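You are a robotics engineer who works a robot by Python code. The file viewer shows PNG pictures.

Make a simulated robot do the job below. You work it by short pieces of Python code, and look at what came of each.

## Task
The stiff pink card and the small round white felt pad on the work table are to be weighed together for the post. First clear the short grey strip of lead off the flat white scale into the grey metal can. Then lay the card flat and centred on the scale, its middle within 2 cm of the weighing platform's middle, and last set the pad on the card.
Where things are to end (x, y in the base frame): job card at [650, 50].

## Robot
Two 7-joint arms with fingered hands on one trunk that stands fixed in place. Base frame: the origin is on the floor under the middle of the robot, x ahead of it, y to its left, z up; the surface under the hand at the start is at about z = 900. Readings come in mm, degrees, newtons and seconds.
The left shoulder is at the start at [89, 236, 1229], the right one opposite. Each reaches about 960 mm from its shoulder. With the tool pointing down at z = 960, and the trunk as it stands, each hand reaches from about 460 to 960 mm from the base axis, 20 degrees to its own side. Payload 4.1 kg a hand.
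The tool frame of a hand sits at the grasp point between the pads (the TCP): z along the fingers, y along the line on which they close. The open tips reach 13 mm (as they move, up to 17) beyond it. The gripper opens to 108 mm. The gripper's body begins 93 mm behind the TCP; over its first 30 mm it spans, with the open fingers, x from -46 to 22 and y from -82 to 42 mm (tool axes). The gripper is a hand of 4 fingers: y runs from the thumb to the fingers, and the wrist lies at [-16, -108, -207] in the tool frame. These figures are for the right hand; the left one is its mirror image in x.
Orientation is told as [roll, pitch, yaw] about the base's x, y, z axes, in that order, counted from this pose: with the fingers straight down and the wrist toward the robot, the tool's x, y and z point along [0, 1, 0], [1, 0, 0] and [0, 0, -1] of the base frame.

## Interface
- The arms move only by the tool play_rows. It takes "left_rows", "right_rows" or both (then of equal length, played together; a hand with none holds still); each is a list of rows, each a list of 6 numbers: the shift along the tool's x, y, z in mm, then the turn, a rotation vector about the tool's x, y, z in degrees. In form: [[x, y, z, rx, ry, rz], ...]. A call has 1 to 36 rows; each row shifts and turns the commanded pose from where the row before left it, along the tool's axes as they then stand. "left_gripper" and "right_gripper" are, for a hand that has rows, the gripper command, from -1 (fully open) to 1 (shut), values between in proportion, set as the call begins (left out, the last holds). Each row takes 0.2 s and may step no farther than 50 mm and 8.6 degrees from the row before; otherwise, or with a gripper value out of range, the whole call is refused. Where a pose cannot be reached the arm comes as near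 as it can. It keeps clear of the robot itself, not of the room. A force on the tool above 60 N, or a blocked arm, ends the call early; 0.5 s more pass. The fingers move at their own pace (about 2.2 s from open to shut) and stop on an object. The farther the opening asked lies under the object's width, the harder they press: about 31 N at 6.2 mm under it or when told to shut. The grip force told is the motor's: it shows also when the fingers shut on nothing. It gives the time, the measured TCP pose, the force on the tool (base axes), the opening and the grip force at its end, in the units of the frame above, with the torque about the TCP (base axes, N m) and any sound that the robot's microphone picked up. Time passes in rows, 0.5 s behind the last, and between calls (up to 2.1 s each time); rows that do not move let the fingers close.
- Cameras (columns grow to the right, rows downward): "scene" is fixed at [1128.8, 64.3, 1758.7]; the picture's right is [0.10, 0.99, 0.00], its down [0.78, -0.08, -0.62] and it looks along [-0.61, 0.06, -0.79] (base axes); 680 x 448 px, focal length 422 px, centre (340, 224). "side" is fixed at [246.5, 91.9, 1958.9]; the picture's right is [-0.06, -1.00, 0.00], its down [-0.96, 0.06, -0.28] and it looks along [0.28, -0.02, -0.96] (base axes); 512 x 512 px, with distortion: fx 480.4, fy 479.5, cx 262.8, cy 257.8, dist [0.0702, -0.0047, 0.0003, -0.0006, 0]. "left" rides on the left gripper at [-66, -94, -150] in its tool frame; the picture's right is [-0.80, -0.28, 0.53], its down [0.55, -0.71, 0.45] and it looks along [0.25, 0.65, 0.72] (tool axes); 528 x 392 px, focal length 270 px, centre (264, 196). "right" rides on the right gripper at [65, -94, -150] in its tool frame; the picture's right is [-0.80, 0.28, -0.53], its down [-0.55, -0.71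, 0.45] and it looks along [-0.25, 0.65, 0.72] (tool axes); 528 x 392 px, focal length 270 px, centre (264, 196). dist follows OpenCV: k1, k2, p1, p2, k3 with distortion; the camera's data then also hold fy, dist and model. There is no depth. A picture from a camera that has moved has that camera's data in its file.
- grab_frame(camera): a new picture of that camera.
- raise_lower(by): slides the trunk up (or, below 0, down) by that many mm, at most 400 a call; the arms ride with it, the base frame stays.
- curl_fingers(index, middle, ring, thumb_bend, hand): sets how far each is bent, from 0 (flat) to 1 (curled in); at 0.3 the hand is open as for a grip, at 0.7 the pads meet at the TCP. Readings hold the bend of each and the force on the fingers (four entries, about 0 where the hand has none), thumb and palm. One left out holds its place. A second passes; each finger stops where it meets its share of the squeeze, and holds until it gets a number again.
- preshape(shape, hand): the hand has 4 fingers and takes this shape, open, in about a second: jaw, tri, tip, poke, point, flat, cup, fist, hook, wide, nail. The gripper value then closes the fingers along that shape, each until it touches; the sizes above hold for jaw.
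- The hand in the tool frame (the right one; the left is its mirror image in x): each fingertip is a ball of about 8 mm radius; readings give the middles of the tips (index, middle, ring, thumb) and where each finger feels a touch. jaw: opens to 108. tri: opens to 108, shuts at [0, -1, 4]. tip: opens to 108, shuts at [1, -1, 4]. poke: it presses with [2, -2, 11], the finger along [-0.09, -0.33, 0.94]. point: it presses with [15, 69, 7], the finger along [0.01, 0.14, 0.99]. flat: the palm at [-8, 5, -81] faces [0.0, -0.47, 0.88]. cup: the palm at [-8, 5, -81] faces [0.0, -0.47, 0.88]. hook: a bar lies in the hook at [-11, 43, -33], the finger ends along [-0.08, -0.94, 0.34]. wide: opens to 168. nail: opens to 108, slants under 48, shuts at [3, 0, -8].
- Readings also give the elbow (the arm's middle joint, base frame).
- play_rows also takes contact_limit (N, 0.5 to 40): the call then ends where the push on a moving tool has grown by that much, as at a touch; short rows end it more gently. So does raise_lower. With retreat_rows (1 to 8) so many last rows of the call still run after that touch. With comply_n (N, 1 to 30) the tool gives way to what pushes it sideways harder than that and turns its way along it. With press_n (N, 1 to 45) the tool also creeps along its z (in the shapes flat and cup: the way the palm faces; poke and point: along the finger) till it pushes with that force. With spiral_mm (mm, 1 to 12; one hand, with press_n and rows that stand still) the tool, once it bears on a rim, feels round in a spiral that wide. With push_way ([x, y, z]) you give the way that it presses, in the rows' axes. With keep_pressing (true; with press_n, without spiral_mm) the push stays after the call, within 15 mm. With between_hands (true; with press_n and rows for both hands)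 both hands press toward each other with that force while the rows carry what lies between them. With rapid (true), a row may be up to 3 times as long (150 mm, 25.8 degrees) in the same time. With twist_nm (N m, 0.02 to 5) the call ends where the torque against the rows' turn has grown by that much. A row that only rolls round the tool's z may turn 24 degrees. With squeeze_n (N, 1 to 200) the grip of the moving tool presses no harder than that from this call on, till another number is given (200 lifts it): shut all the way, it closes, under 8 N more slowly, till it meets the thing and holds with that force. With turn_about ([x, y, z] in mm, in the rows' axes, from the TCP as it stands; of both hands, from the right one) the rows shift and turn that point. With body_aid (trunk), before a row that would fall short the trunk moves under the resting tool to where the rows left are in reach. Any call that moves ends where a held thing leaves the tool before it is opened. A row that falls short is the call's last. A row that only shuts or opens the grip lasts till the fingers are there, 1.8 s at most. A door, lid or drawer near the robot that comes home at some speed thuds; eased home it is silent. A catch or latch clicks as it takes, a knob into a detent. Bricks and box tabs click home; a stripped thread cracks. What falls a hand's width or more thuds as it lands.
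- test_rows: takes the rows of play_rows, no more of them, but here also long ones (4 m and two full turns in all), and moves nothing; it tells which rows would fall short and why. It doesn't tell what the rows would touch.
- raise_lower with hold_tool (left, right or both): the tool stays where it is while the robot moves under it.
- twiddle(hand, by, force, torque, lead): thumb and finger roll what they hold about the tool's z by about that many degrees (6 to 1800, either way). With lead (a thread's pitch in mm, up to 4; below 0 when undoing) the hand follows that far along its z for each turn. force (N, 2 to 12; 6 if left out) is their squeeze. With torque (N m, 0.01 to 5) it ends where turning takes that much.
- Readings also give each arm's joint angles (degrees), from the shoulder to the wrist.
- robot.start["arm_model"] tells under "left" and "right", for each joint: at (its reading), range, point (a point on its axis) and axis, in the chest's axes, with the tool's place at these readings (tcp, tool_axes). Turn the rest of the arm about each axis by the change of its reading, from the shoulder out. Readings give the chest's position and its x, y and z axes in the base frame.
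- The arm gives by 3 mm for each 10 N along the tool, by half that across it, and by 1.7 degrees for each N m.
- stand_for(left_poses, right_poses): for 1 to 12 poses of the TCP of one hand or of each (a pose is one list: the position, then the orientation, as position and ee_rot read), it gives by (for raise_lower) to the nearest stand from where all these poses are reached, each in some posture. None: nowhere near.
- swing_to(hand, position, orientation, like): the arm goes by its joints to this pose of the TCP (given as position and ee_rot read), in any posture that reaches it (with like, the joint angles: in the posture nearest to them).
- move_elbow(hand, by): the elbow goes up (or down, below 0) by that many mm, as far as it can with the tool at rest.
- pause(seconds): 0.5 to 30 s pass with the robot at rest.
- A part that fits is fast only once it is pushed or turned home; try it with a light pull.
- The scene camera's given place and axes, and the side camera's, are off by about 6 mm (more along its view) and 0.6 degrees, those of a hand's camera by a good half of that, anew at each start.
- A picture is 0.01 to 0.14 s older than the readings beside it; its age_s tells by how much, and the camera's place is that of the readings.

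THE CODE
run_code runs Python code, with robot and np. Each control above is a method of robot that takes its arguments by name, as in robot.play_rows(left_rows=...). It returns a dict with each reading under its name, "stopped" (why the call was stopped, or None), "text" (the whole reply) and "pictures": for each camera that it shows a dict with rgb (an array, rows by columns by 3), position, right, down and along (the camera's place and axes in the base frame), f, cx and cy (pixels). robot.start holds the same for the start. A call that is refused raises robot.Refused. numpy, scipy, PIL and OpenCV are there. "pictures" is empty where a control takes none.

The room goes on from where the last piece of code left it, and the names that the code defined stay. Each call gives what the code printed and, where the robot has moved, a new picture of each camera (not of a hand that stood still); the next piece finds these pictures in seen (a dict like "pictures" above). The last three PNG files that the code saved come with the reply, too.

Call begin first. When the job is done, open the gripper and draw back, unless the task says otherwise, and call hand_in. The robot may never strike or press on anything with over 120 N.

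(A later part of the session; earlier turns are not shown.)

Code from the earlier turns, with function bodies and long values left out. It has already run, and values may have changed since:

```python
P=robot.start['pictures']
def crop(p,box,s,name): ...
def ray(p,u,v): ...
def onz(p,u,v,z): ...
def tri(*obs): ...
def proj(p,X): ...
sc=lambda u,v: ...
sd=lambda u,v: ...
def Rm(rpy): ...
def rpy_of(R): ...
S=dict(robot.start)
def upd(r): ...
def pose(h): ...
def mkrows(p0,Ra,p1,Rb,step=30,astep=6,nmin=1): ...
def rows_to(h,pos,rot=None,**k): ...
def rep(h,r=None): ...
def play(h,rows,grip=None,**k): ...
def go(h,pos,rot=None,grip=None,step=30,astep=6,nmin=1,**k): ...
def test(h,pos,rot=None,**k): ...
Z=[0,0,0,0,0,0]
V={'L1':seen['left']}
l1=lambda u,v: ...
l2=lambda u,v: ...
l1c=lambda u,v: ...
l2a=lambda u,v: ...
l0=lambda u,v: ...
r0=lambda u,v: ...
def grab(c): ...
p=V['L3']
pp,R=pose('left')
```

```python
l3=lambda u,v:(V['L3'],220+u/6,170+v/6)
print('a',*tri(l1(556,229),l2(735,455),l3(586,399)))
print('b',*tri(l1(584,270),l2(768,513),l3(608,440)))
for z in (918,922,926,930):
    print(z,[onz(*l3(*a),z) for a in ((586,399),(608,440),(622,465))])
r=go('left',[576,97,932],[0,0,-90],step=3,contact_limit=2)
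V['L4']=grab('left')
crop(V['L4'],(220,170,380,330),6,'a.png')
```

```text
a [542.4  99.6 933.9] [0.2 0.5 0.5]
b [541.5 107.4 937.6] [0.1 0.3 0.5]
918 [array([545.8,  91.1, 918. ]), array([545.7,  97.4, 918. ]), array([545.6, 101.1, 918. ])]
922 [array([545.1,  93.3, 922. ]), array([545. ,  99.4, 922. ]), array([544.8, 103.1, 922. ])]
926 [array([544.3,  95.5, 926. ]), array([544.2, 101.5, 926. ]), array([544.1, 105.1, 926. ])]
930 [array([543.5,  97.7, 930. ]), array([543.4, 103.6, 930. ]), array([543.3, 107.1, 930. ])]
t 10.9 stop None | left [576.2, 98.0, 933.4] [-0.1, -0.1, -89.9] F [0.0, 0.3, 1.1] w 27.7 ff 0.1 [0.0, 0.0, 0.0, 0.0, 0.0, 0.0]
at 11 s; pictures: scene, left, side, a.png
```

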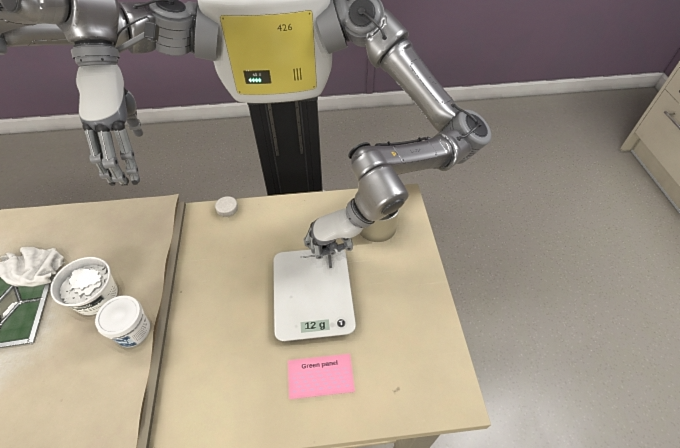

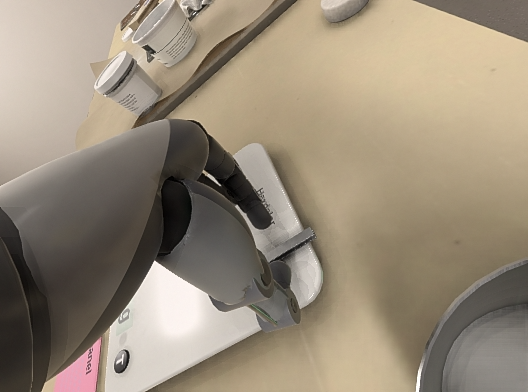

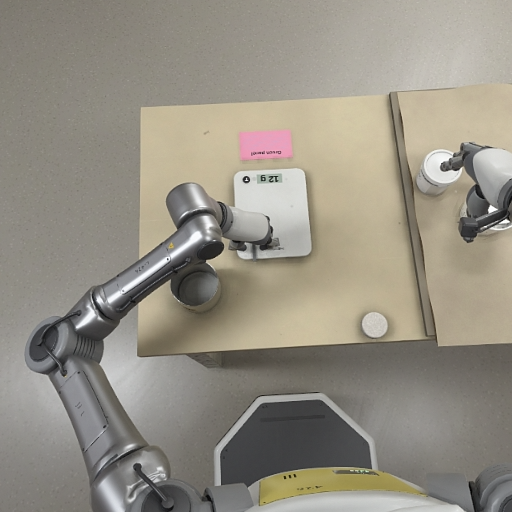

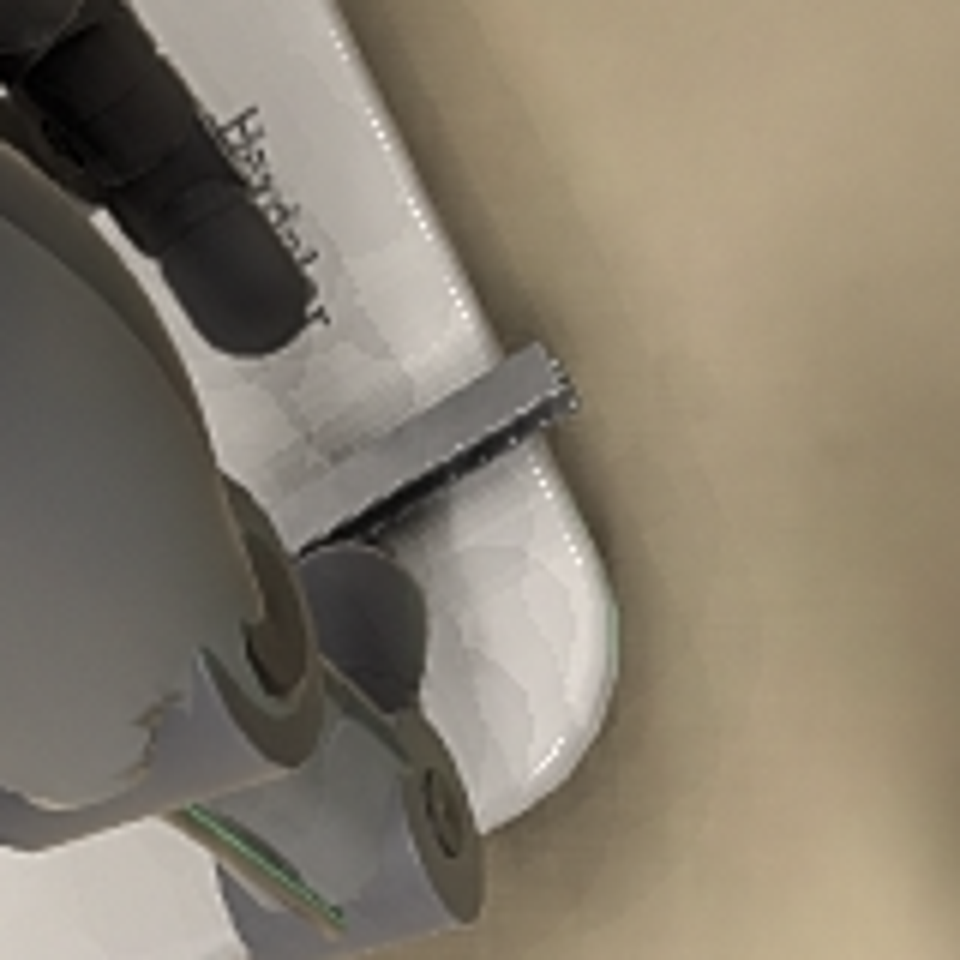

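```python
r=go('left',[576,98,915],[0,0,-90],step=1.5,contact_limit=2)
print(r['text'])
V['L5']=grab('left')
crop(V['L5'],(220,170,380,330),6,'a.png')
```

```text
t 14.0 stop stopped in row 13 (left hand): the force on the tool changed by as much as was asked; the commanded pose now lies on the row's line, as far along as the tool got | left [575.5, 97.0, 919.4] [0.0, -0.1, -90.0] F [0.2, -0.5, 1.6] w 26.7 ff 0.0 [1.6, 0.0, 0.1, 0.1, 0.0, 0.1]
t: 14.0
left_position: [575.5, 97.0, 919.4]
left_ee_rot: [0.0, -0.1, -90.0]
left_contact_force: [0.2, -0.5, 1.6]
left_torque: [0.0, 0.0, 0.01]
left_width: 26.7
left_finger_force: 0.0
left_shape: nail
left_bend: [0.68, 0.93, 0.95, 0.29]
left_finger forces: [1.6, 0.0, 0.1, 0.1, 0.0, 0.1]
left_fingertips: [[-1.7, 21.1, -6.8], [10.7, -3.9, -51.8], [26.8, -6.7, -58.7], [-0.4, -22.0, -9.0]]
left_touch: [[-4.1, 18.7, 1.6], -, -, -]
left_joint angles: [46.1, 43.4, -40.4, 111.5, 83.8, -75.5, -27.5]
left_elbow: [356.7, 448.0, 1051.3]
right_position: [541.1, -233.7, 1237.5]
right_ee_rot: [0.1, 0.1, 0.0]
right_contact_force: [0.2, 0.2, -0.5]
right_torque: [0.01, -0.01, 0.01]
right_width: 107.8
right_finger_force: 0.1
right_shape: jaw
right_bend: [0.3, 0.3, 0.3, 0.3]
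right_finger forces: [0.0, 0.0, 0.0, 0.0, 0.1, 0.0]
right_fingertips: [[9.4, 61.0, 4.4], [-9.9, 62.2, 4.3], [-28.0, 62.4, -0.3], [-6.9, -60.8, 1.8]]
right_joint angles: [91.6, 79.7, -54.6, 112.4, -94.4, 88.2, -125.2]
right_elbow: [291.4, -544.6, 1360.2]
left joints allow a turn about the tool's z of: [170.0, -110.0]
trunk travel left (down, up): [-725.0, 215.0]
chest position: [3.9, -0.6, 1217.2]
chest axes: [[1.0, 0.0, -0.0038], [0.0, 1.0, 0.0005], [0.0038, -0.0005, 1.0]]
stopped in row 13 (left hand): the force on the tool changed by as much as was asked; the commanded pose now lies on the row's line, as far along as the tool got
at 14 s; pictures: scene, left, side, a.png
```

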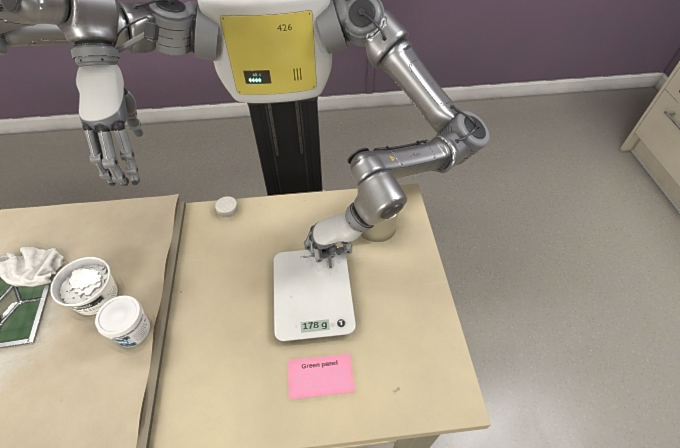

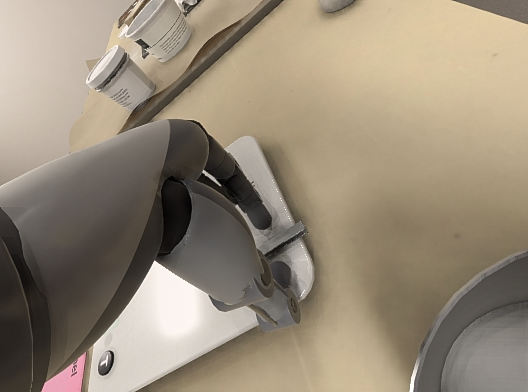

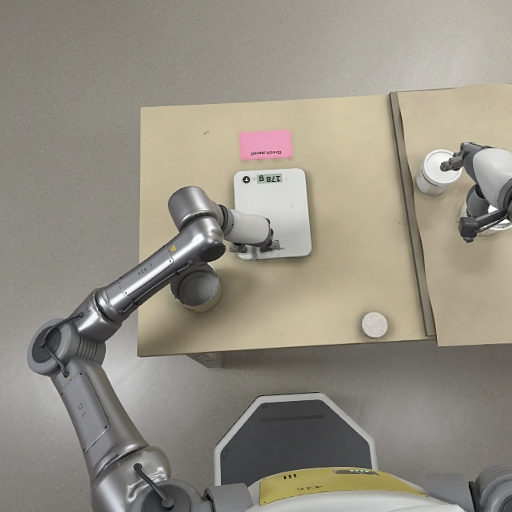

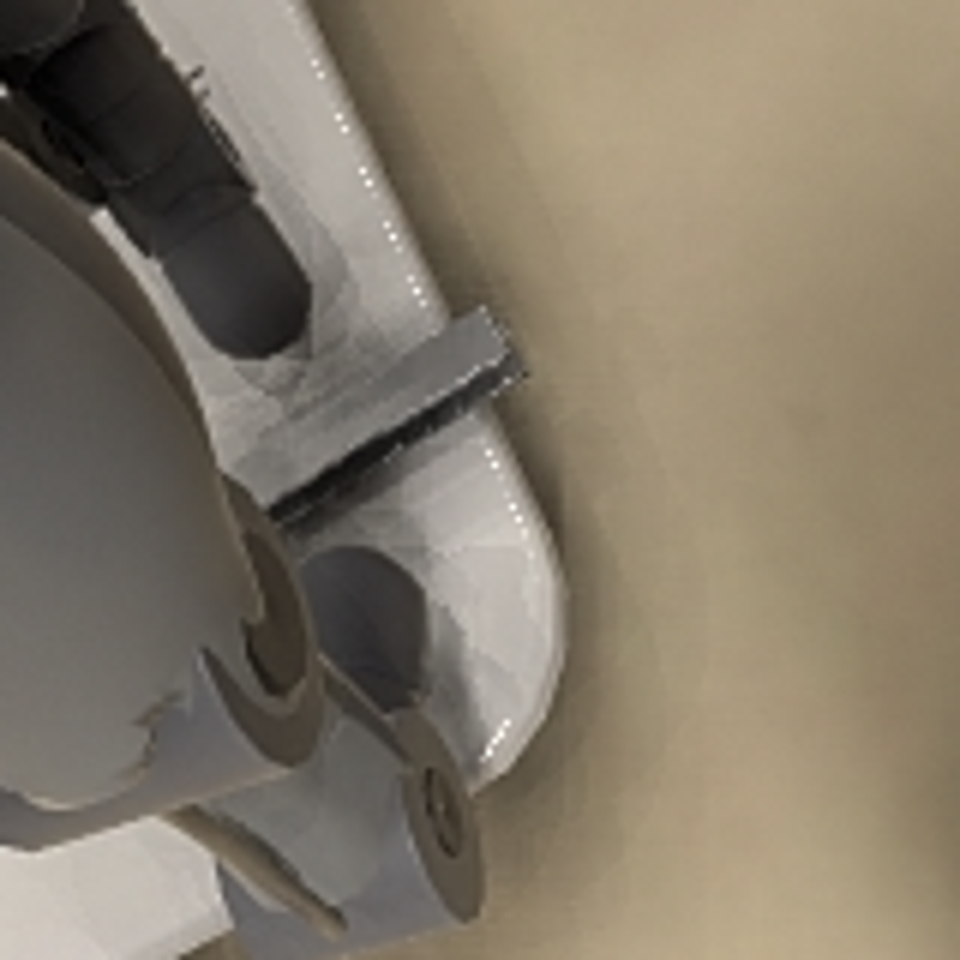

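```python
r=play('left',[Z]*3,press_n=3)
r=play('left',[Z]*8,grip=1,press_n=3,squeeze_n=5)
print(S['left_fingertips'],S.get('left_touch'))
crop(grab('left'),(220,170,380,330),6,'a.png')
```

```text
t 14.9 stop None | left [575.6, 97.3, 919.4] [-0.1, -0.1, -90.0] F [-0.7, -0.7, 3.2] w 26.8 ff 0.0 [2.5, 0.1, 0.0, 0.0, 0.0, 0.0]
t 17.7 stop None | left [576.9, 97.9, 919.1] [-0.1, -0.1, -90.0] F [1.2, -0.6, 3.3] w 3.0 ff 4.5 [5.9, 0.0, 0.1, 0.1, 5.2, 0.1]
[[-2.4, 9.1, -8.0], [8.9, -3.2, -61.2], [27.0, -6.7, -68.8], [-2.2, -9.4, -9.0]] [[-3.8, 4.3, -5.3], None, None, [-0.7, -2.4, -4.5]]
at 18 s; pictures: scene, left, side, a.png
```

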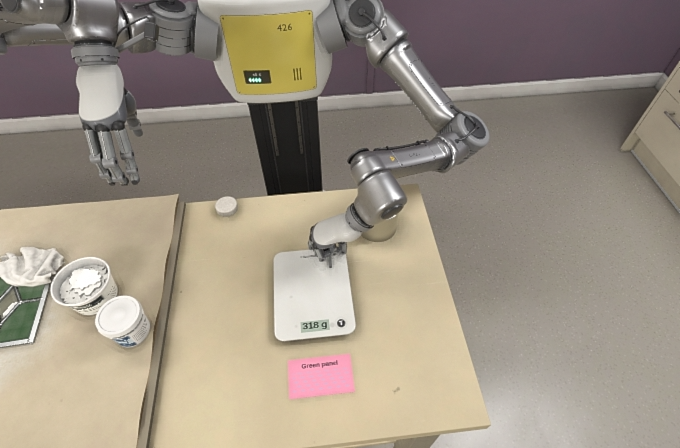

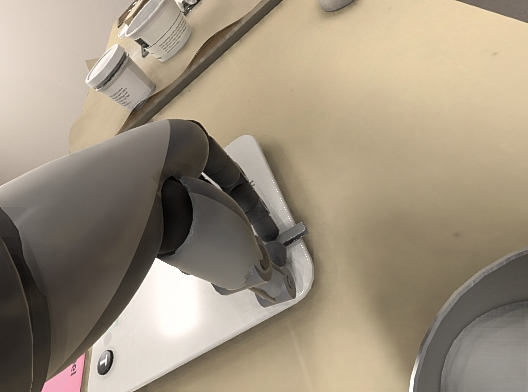

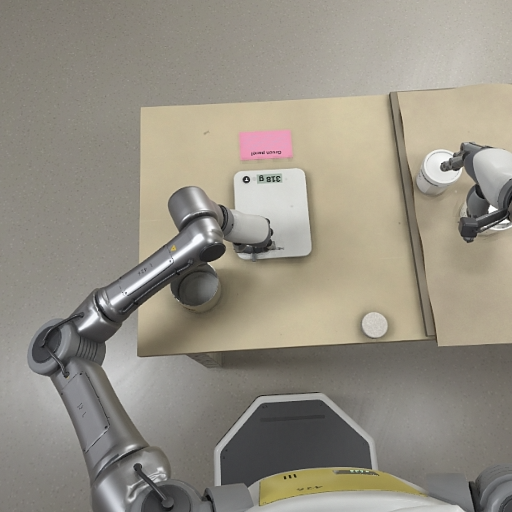

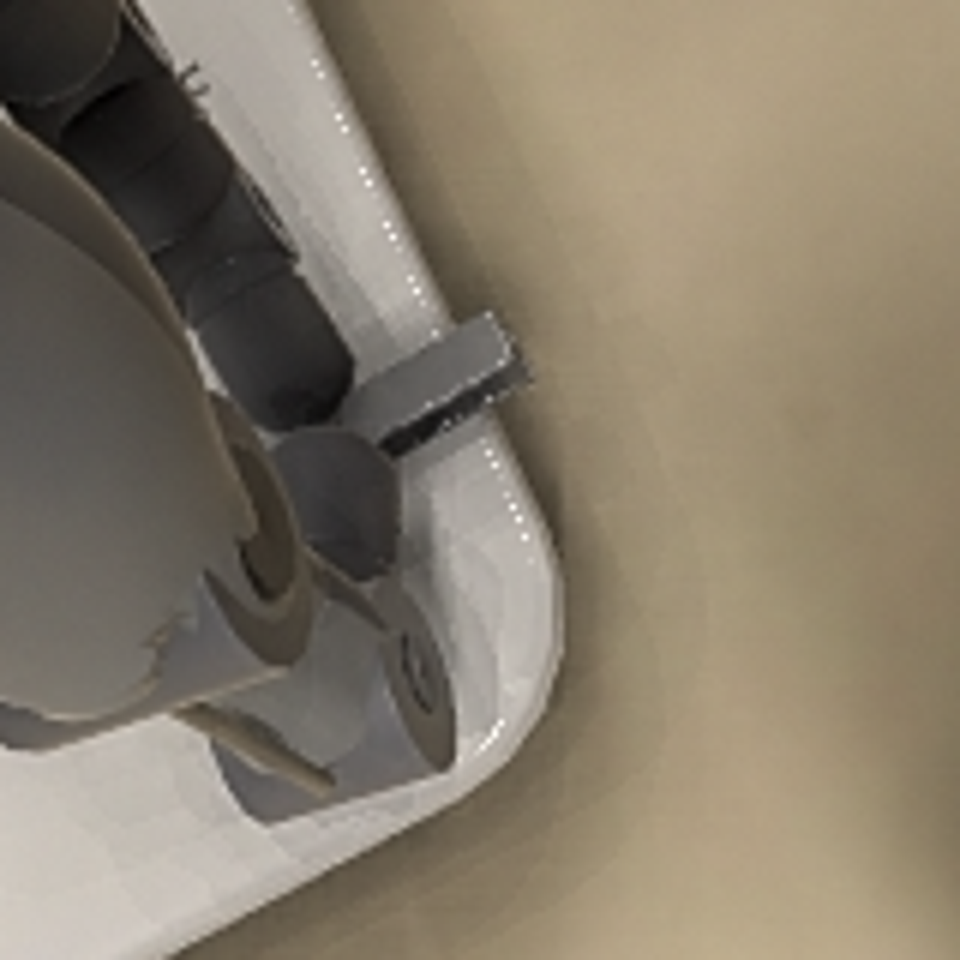

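```python
r=play('left',[[0,0,-4,0,0,0]]*2+[[0,0,-8,0,0,0]]*2)
print(S['left_fingertips'],S.get('left_touch'))
crop(grab('left'),(220,170,380,330),6,'a.png')
```

```text
t 19.0 stop None | left [576.8, 99.1, 942.1] [0.0, -0.1, -90.0] F [1.0, 0.6, -0.3] w 1.3 ff 5.4 [3.2, 0.0, 0.0, 0.0, 2.9, 0.1]
[[-2.5, 7.6, -8.1], [8.9, -3.2, -61.2], [27.0, -6.7, -68.8], [-2.3, -8.4, -8.9]] [[1.2, 3.7, -0.5], None, None, [2.3, -2.7, -1.0]]
at 19 s; pictures: scene, left, side, a.png
```

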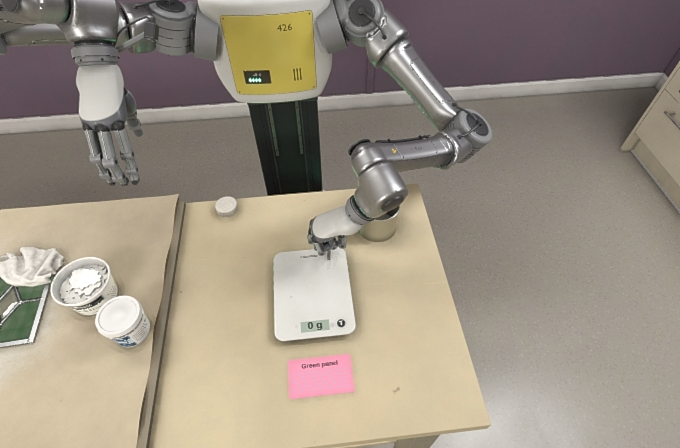

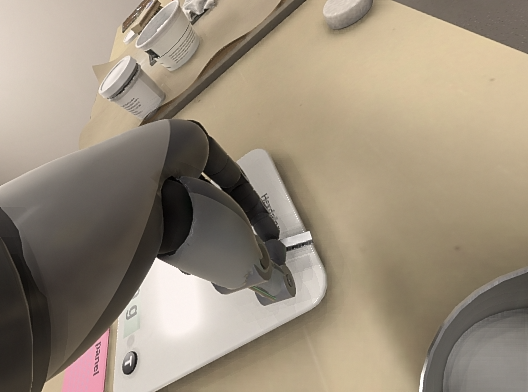

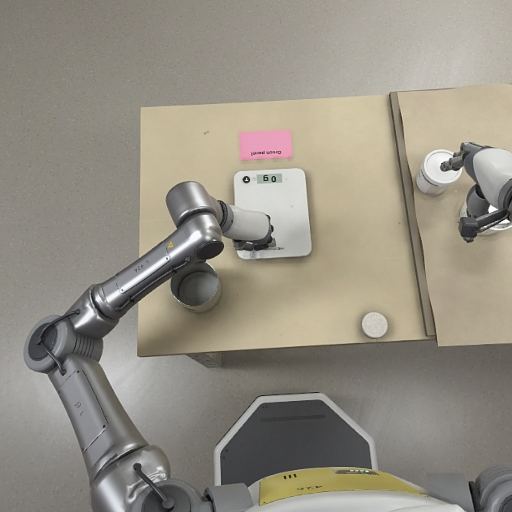

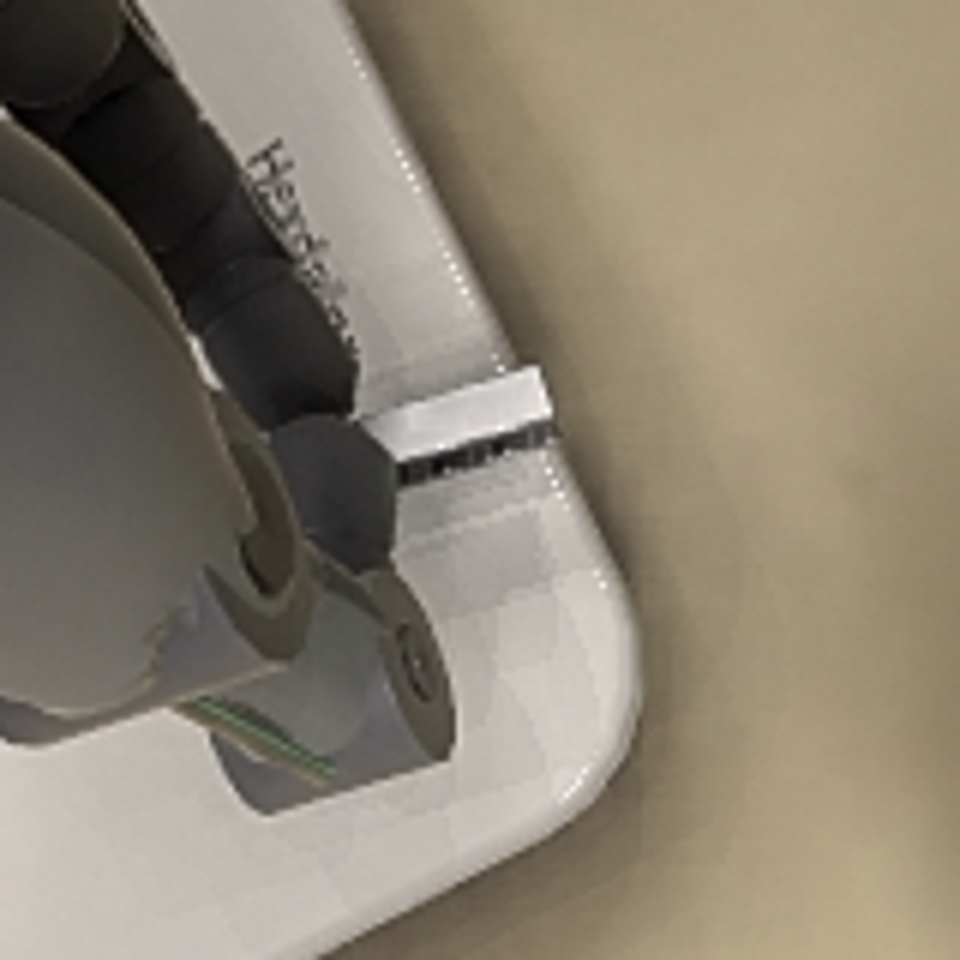

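```python
print(S['left_fingertips'],S.get('left_touch'))
r=upd(robot.pause(seconds=2)); rep('left')
print(S['left_fingertips'],S.get('left_touch'))
crop(grab('left'),(220,170,380,330),6,'a.png')
crop(grab('scene'),(290,210,370,290),10,'b.png')
```

```text
[[-2.5, 7.6, -8.1], [8.9, -3.2, -61.2], [27.0, -6.7, -68.8], [-2.3, -8.4, -8.9]] [[1.2, 3.7, -0.5], None, None, [2.3, -2.7, -1.0]]
t 21.0 stop None | left [576.9, 99.2, 942.0] [-0.1, -0.1, -90.0] F [-0.5, -0.2, -0.5] w 0.9 ff 5.0 [3.4, 0.1, 0.0, 0.0, 3.6, 0.0]
[[-4.7, 8.0, -8.2], [8.9, -3.2, -61.2], [27.0, -6.7, -68.8], [-2.3, -6.6, -9.4]] [[-0.5, 3.1, -1.9], None, None, [0.6, -2.4, -2.9]]
at 21 s; pictures: scene, side, a.png, b.png
```

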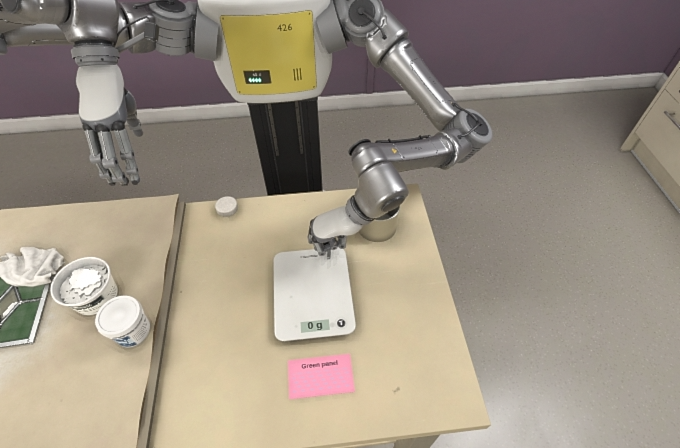

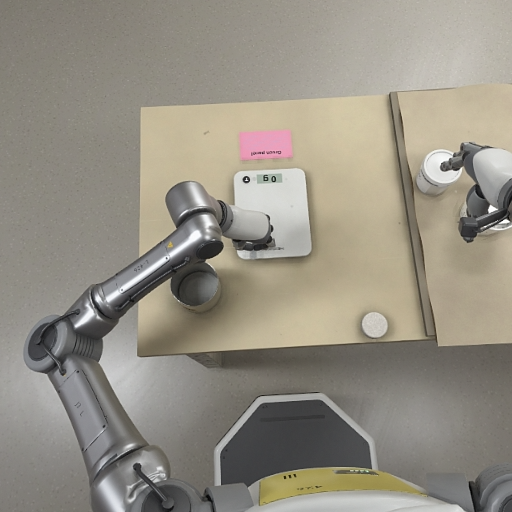

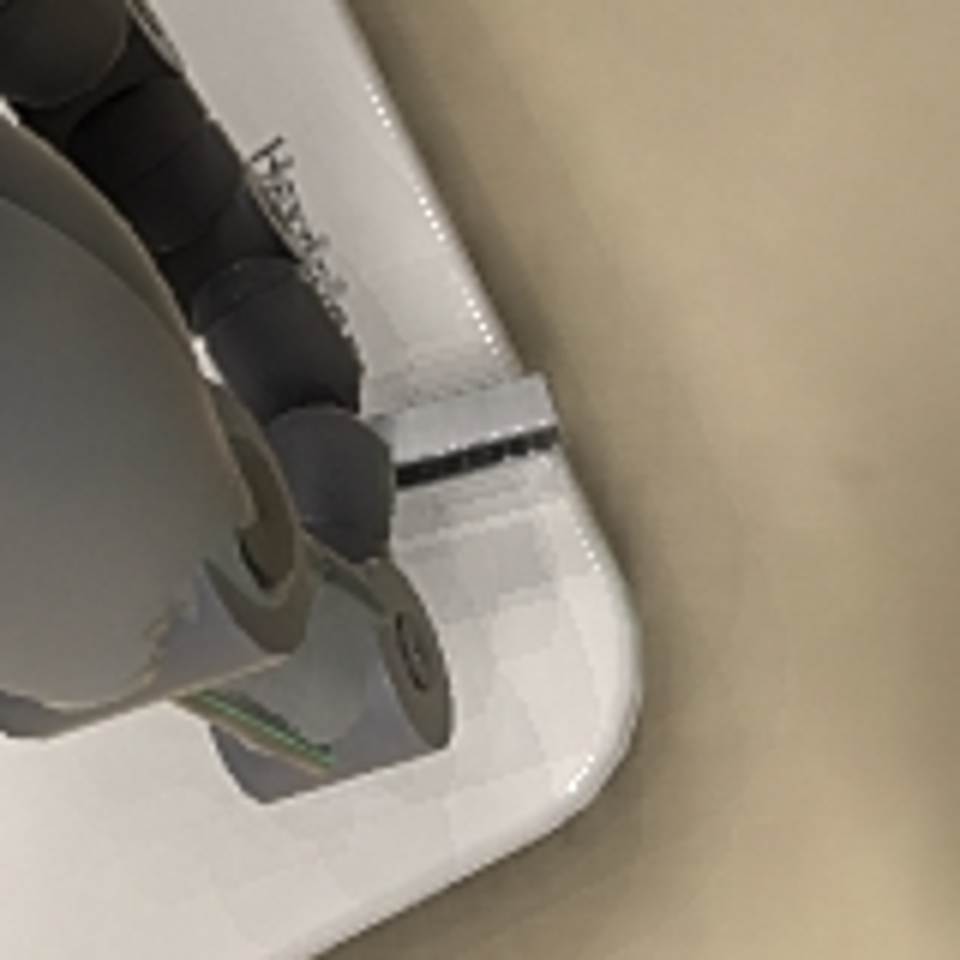

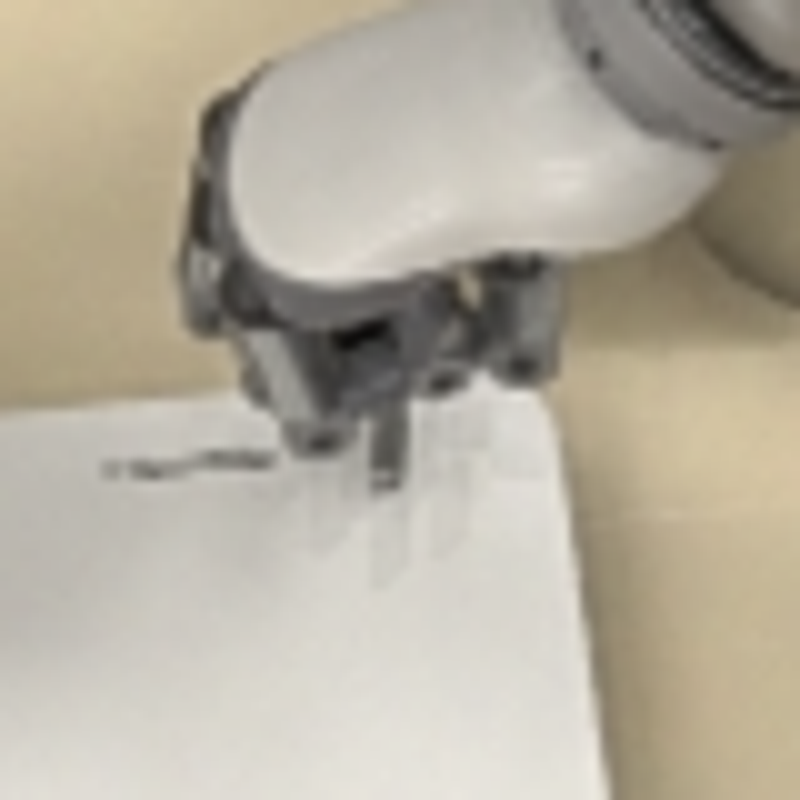

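```python
for i in range(2):
    r=upd(robot.pause(seconds=1.5)); rep('left')
    print(S['left_fingertips'],S.get('left_touch'))
crop(grab('left'),(220,170,380,330),6,'a.png')
# can rim
rim_sd=[(137,599),(42,692),(137,784),(234,692)]
rim_sc=[(715,76),(632,137),(715,199),(799,137)]
for z in (975,985,995):
    a=np.array([onz(*sd(*q),z) for q in rim_sd]);b=np.array([onz(*sc(*q),z) for q in rim_sc])
    print(z,a.mean(0),np.linalg.norm(a[0]-a[2]),np.linalg.norm(a[1]-a[3]),b.mean(0),np.linalg.norm(b[0]-b[2]),np.linalg.norm(b[1]-b[3]))
print('strip by side',onz(*sd(378,606),923),onz(*sd(373,494),923),'scene',onz(*sc(513,296),923),onz(*sc(522,388),923))
print('base side',onz(*sd(155,812),900),'base scene',onz(*sc(712,287),900))
```

```text
t 22.5 stop None | left [576.9, 99.2, 942.0] [-0.1, -0.1, -90.0] F [-0.2, 0.0, -0.2] w 0.9 ff 5.1 [3.5, 0.1, 0.0, 0.0, 3.6, 0.1]
[[-4.7, 8.0, -8.2], [8.9, -3.2, -61.2], [27.0, -6.7, -68.8], [-2.3, -6.6, -9.4]] [[-0.9, 3.8, -1.6], None, None, [0.6, -2.2, -2.9]]
t 24.0 stop None | left [576.9, 99.2, 942.0] [-0.1, -0.1, -90.0] F [-0.2, 0.2, 0.3] w 0.9 ff 4.6 [3.6, 0.1, 0.0, 0.0, 3.7, 0.0]
[[-4.7, 8.0, -8.2], [8.9, -3.2, -61.2], [27.0, -6.7, -68.8], [-2.3, -6.6, -9.4]] [[0.0, 3.8, -2.3], None, None, [-0.1, -1.6, -3.6]]
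975 [491.3 221.  975. ] 99.96426935815688 100.44595697653054 [464.1 227.8 975. ] 99.63031756249487 102.2441940640594
985 [488.8 219.7 985. ] 98.94826905977138 99.42506098124107 [472.6 225.7 985. ] 98.35903623593501 100.93955971336321
995 [486.3 218.4 995. ] 97.93226876138583 98.40416498595168 [481.  223.6 995. ] 97.08775490937515 99.63492536266702
strip by side [545.1  92.5 923. ] [611.8  91.7 923. ] scene [534.   96.4 923. ] [600.   96.1 923. ]
base side [440.3 222.5 900. ] base scene [523.4 221.7 900. ]
at 24 s; pictures: scene, side, a.png
```

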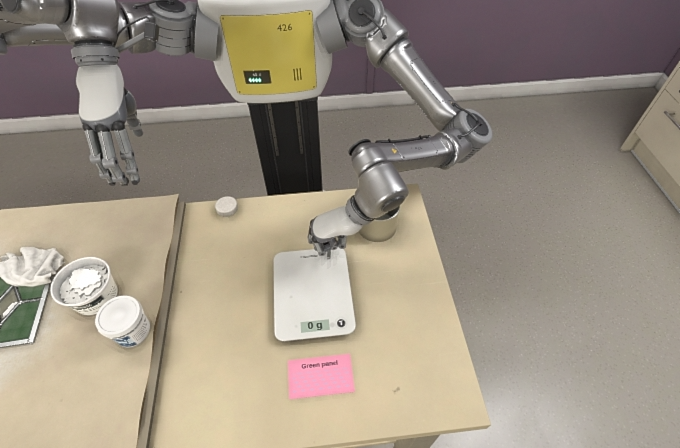

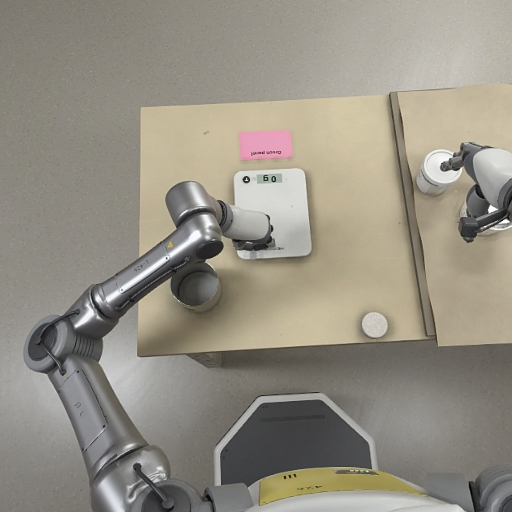

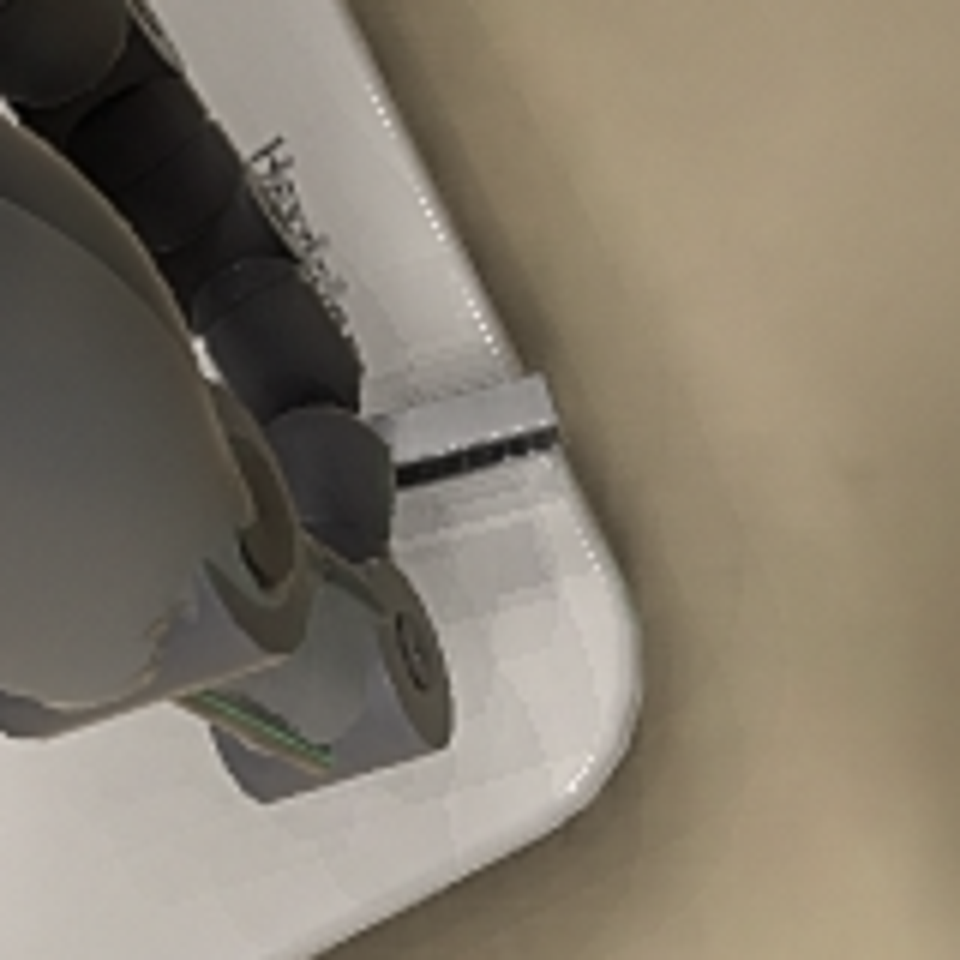

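```python
r=go('left',[577,99,1025],[0,0,-90],step=8)
print(S.get('left_touch'))
if not r['stopped']:
    r=go('left',[486,224,1025],[0,0,-90],step=12)
    print(S.get('left_touch'))
V['L6']=grab('left')
crop(V['L6'],(180,170,420,392),4,'a.png')
crop(grab('scene'),(320,150,440,270),8,'b.png')
```

```text
t 26.6 stop None | left [575.1, 98.1, 1022.4] [0.1, 0.4, -90.1] F [-0.3, 0.0, 1.0] w 0.3 ff 4.7 [4.6, 0.0, 0.1, 0.0, 4.3, 0.0]
[[0.4, 3.2, -0.7], None, None, [1.4, -1.5, -1.9]]
t 29.7 stop None | left [487.6, 225.2, 1026.3] [0.3, -0.4, -90.0] F [-0.3, -1.4, -0.4] w 0.3 ff 5.2 [4.7, 0.0, 0.1, 0.0, 4.5, 0.0]
[[1.2, 5.0, -0.6], None, None, [0.9, -0.6, -2.3]]
at 30 s; pictures: scene, left, side, a.png, b.png
```

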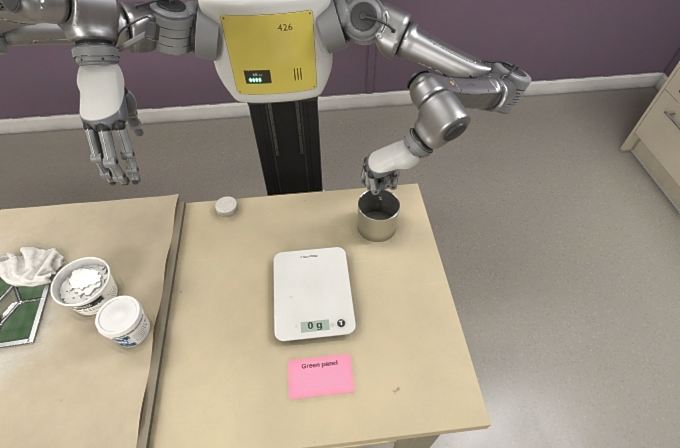

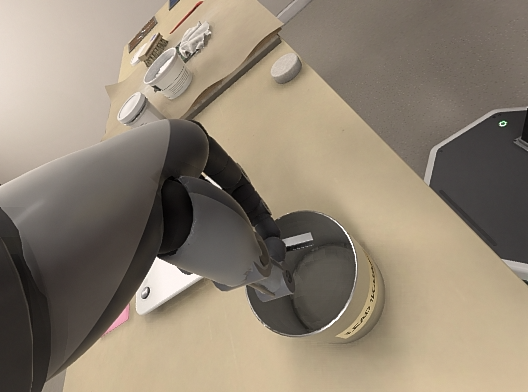

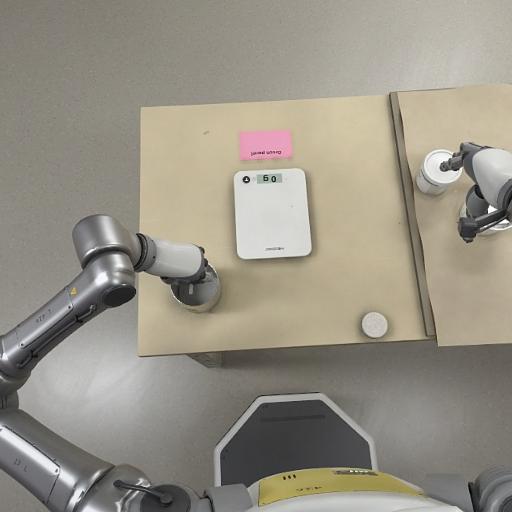

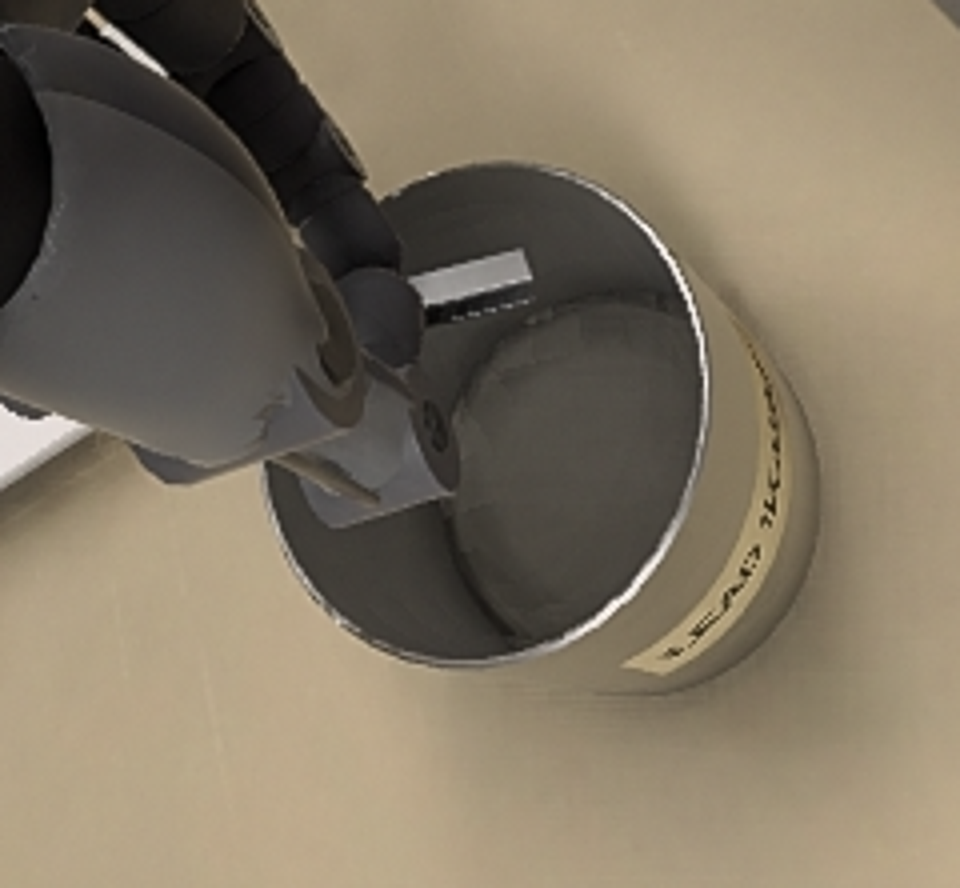

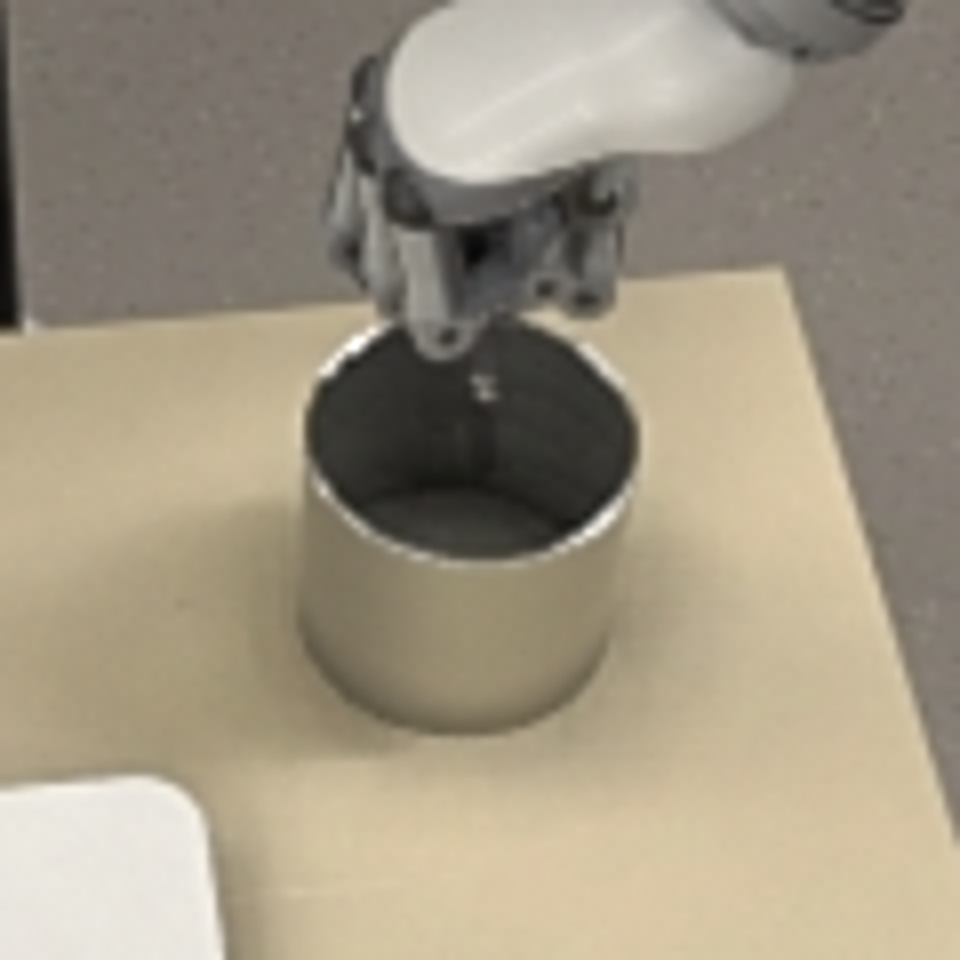

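```python
l6=lambda u,v:(V['L6'],180+u/4,170+v/4)
rim=[(390,195),(500,161),(610,195),(690,290),(707,390),(670,540),(570,640),(470,665),(350,630),(275,530)]
def circ(a):
    A=np.c_[2*a[:,0],2*a[:,1],np.ones(len(a))];s=np.linalg.lstsq(A,(a[:,:2]**2).sum(1),rcond=None)[0]
    r=np.sqrt(s[2]+s[0]**2+s[1]**2);return s[:2],r,np.std(np.linalg.norm(a[:,:2]-s[:2],axis=1))
for z in (975,985,990,995):
    print(z,circ(np.array([onz(*l6(*q),z) for q in rim])))
print(onz(*l6(527,265),1020))
```

```text
975 (array([490.2, 221.8]), np.float64(51.60997098704885), np.float64(0.24237979730885906))
985 (array([486.7, 226.7]), np.float64(49.04741036205998), np.float64(0.23034505067003477))
990 (array([485. , 229.1]), np.float64(47.766130049566705), np.float64(0.22432767735061482))
995 (array([483.3, 231.6]), np.float64(46.48484973707296), np.float64(0.21831030403120877))
[ 455.5  231.3 1020. ]
at 30 s; pictures: none, as the robot has not moved
```

```python
r=go('left',[487,224,990],[0,0,-90],step=5,contact_limit=2.5)
if not r['stopped']:
    r=go('left',[487,224,968],[0,0,-90],step=2,contact_limit=2)
print(S.get('left_touch'))
crop(grab('left'),(150,130,400,392),4,'a.png')
crop(grab('scene'),(320,150,440,270),8,'b.png')
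```

```text
t 31.8 stop None | left [486.6, 225.4, 990.2] [0.1, 0.2, -90.1] F [-0.2, 0.0, -0.8] w 0.3 ff 4.9 [4.6, 0.1, 0.0, 0.0, 4.5, 0.0]
t 34.7 stop None | left [486.8, 222.5, 968.0] [-0.2, -0.1, -89.9] F [0.0, -0.9, -0.2] w 0.3 ff 4.5 [5.3, 0.0, 0.0, 0.0, 5.3, 0.1]
[[-0.6, 3.8, -0.8], None, None, [0.5, -1.0, -1.7]]
at 35 s; pictures: scene, left, side, a.png, b.png
```

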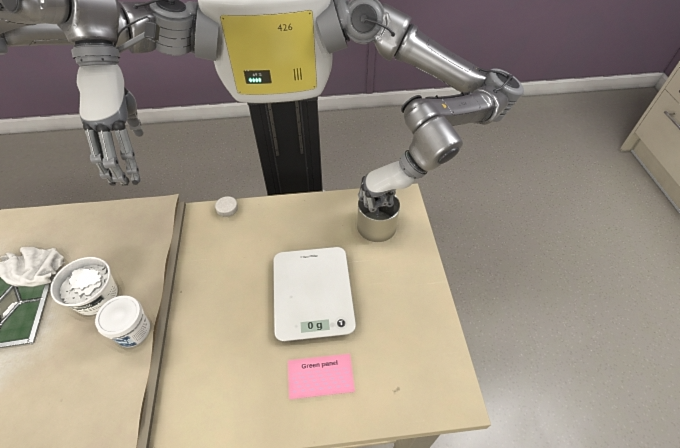

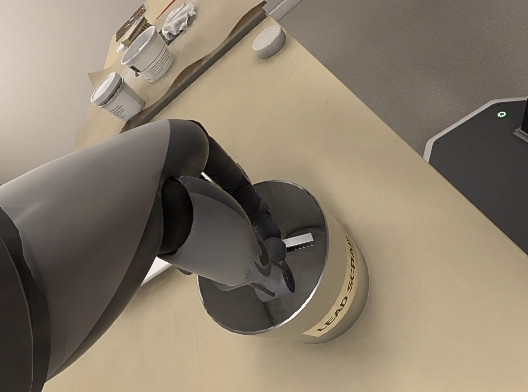

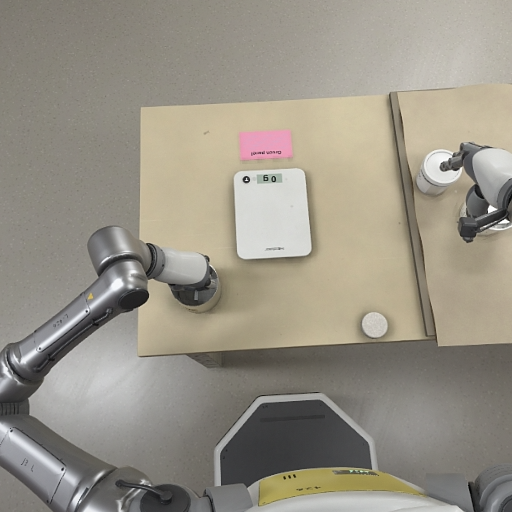

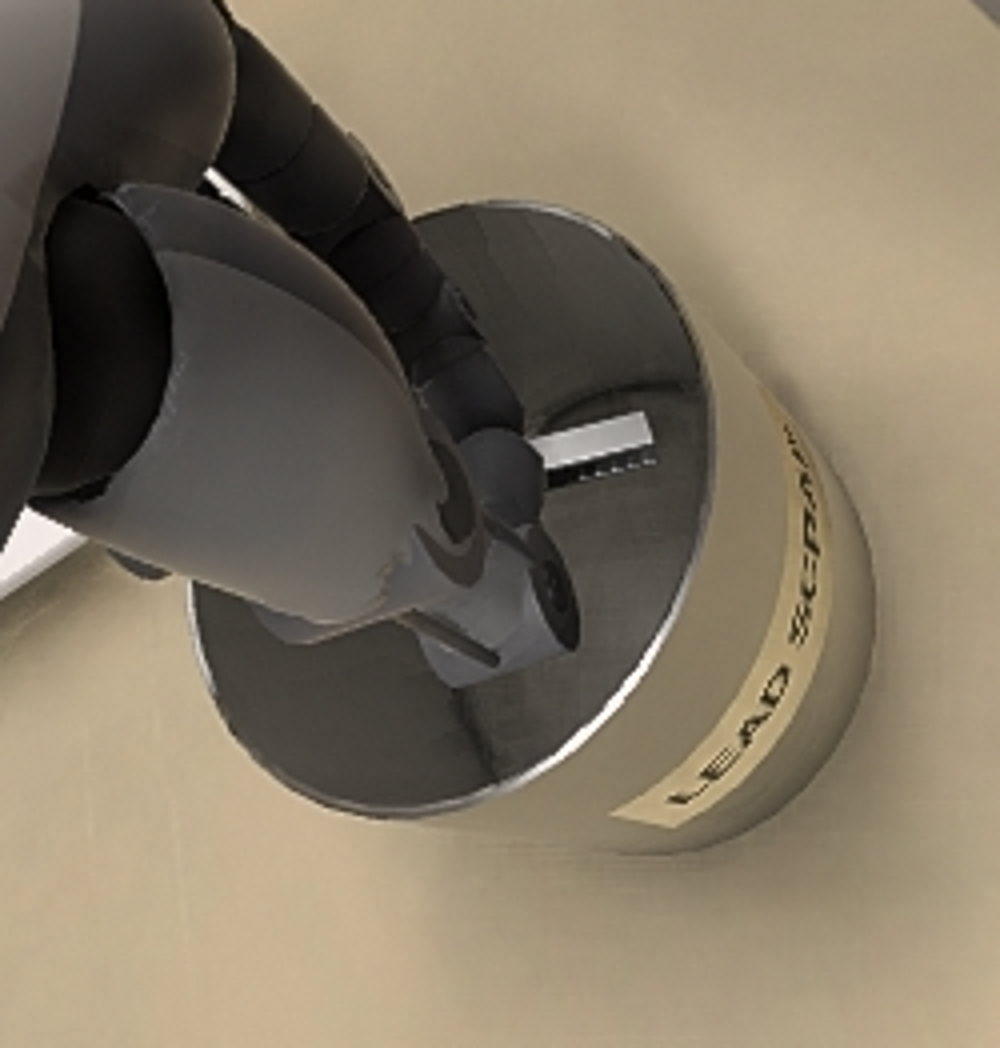

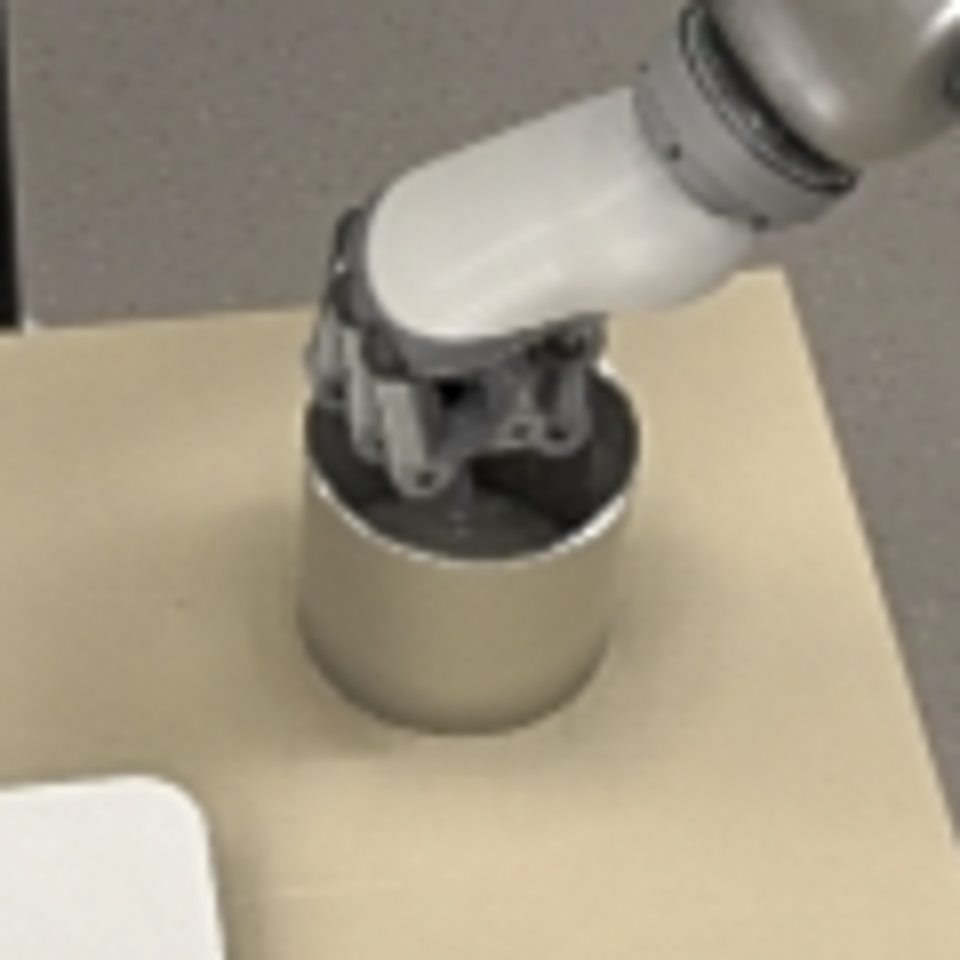

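```python
r=go('left',[485,226.5,966],[0,0,-90],step=2,contact_limit=2)
if not r['stopped']:
    r=go('left',[485,226.5,952],[0,0,-90],step=1.5,contact_limit=1.5)
print(S.get('left_touch'))
crop(grab('left'),(150,130,400,392),4,'a.png')
crop(grab('scene'),(320,150,440,270),8,'b.png')
```

```text
t 35.8 stop None | left [485.6, 227.6, 968.2] [-0.2, -0.1, -89.9] F [0.8, -0.1, -0.1] w 0.3 ff 4.9 [5.5, 0.1, 0.0, 0.0, 5.3, 0.1]
t 38.5 stop None | left [484.4, 225.0, 949.3] [0.2, -0.2, -89.8] F [0.3, 0.5, 0.4] w 0.3 ff 5.2 [5.7, 0.0, 0.0, 0.0, 5.3, 0.0]
[[-0.1, 3.4, -0.9], None, None, [0.9, -1.0, -2.1]]
at 38 s; pictures: scene, left, side, a.png, b.png
```

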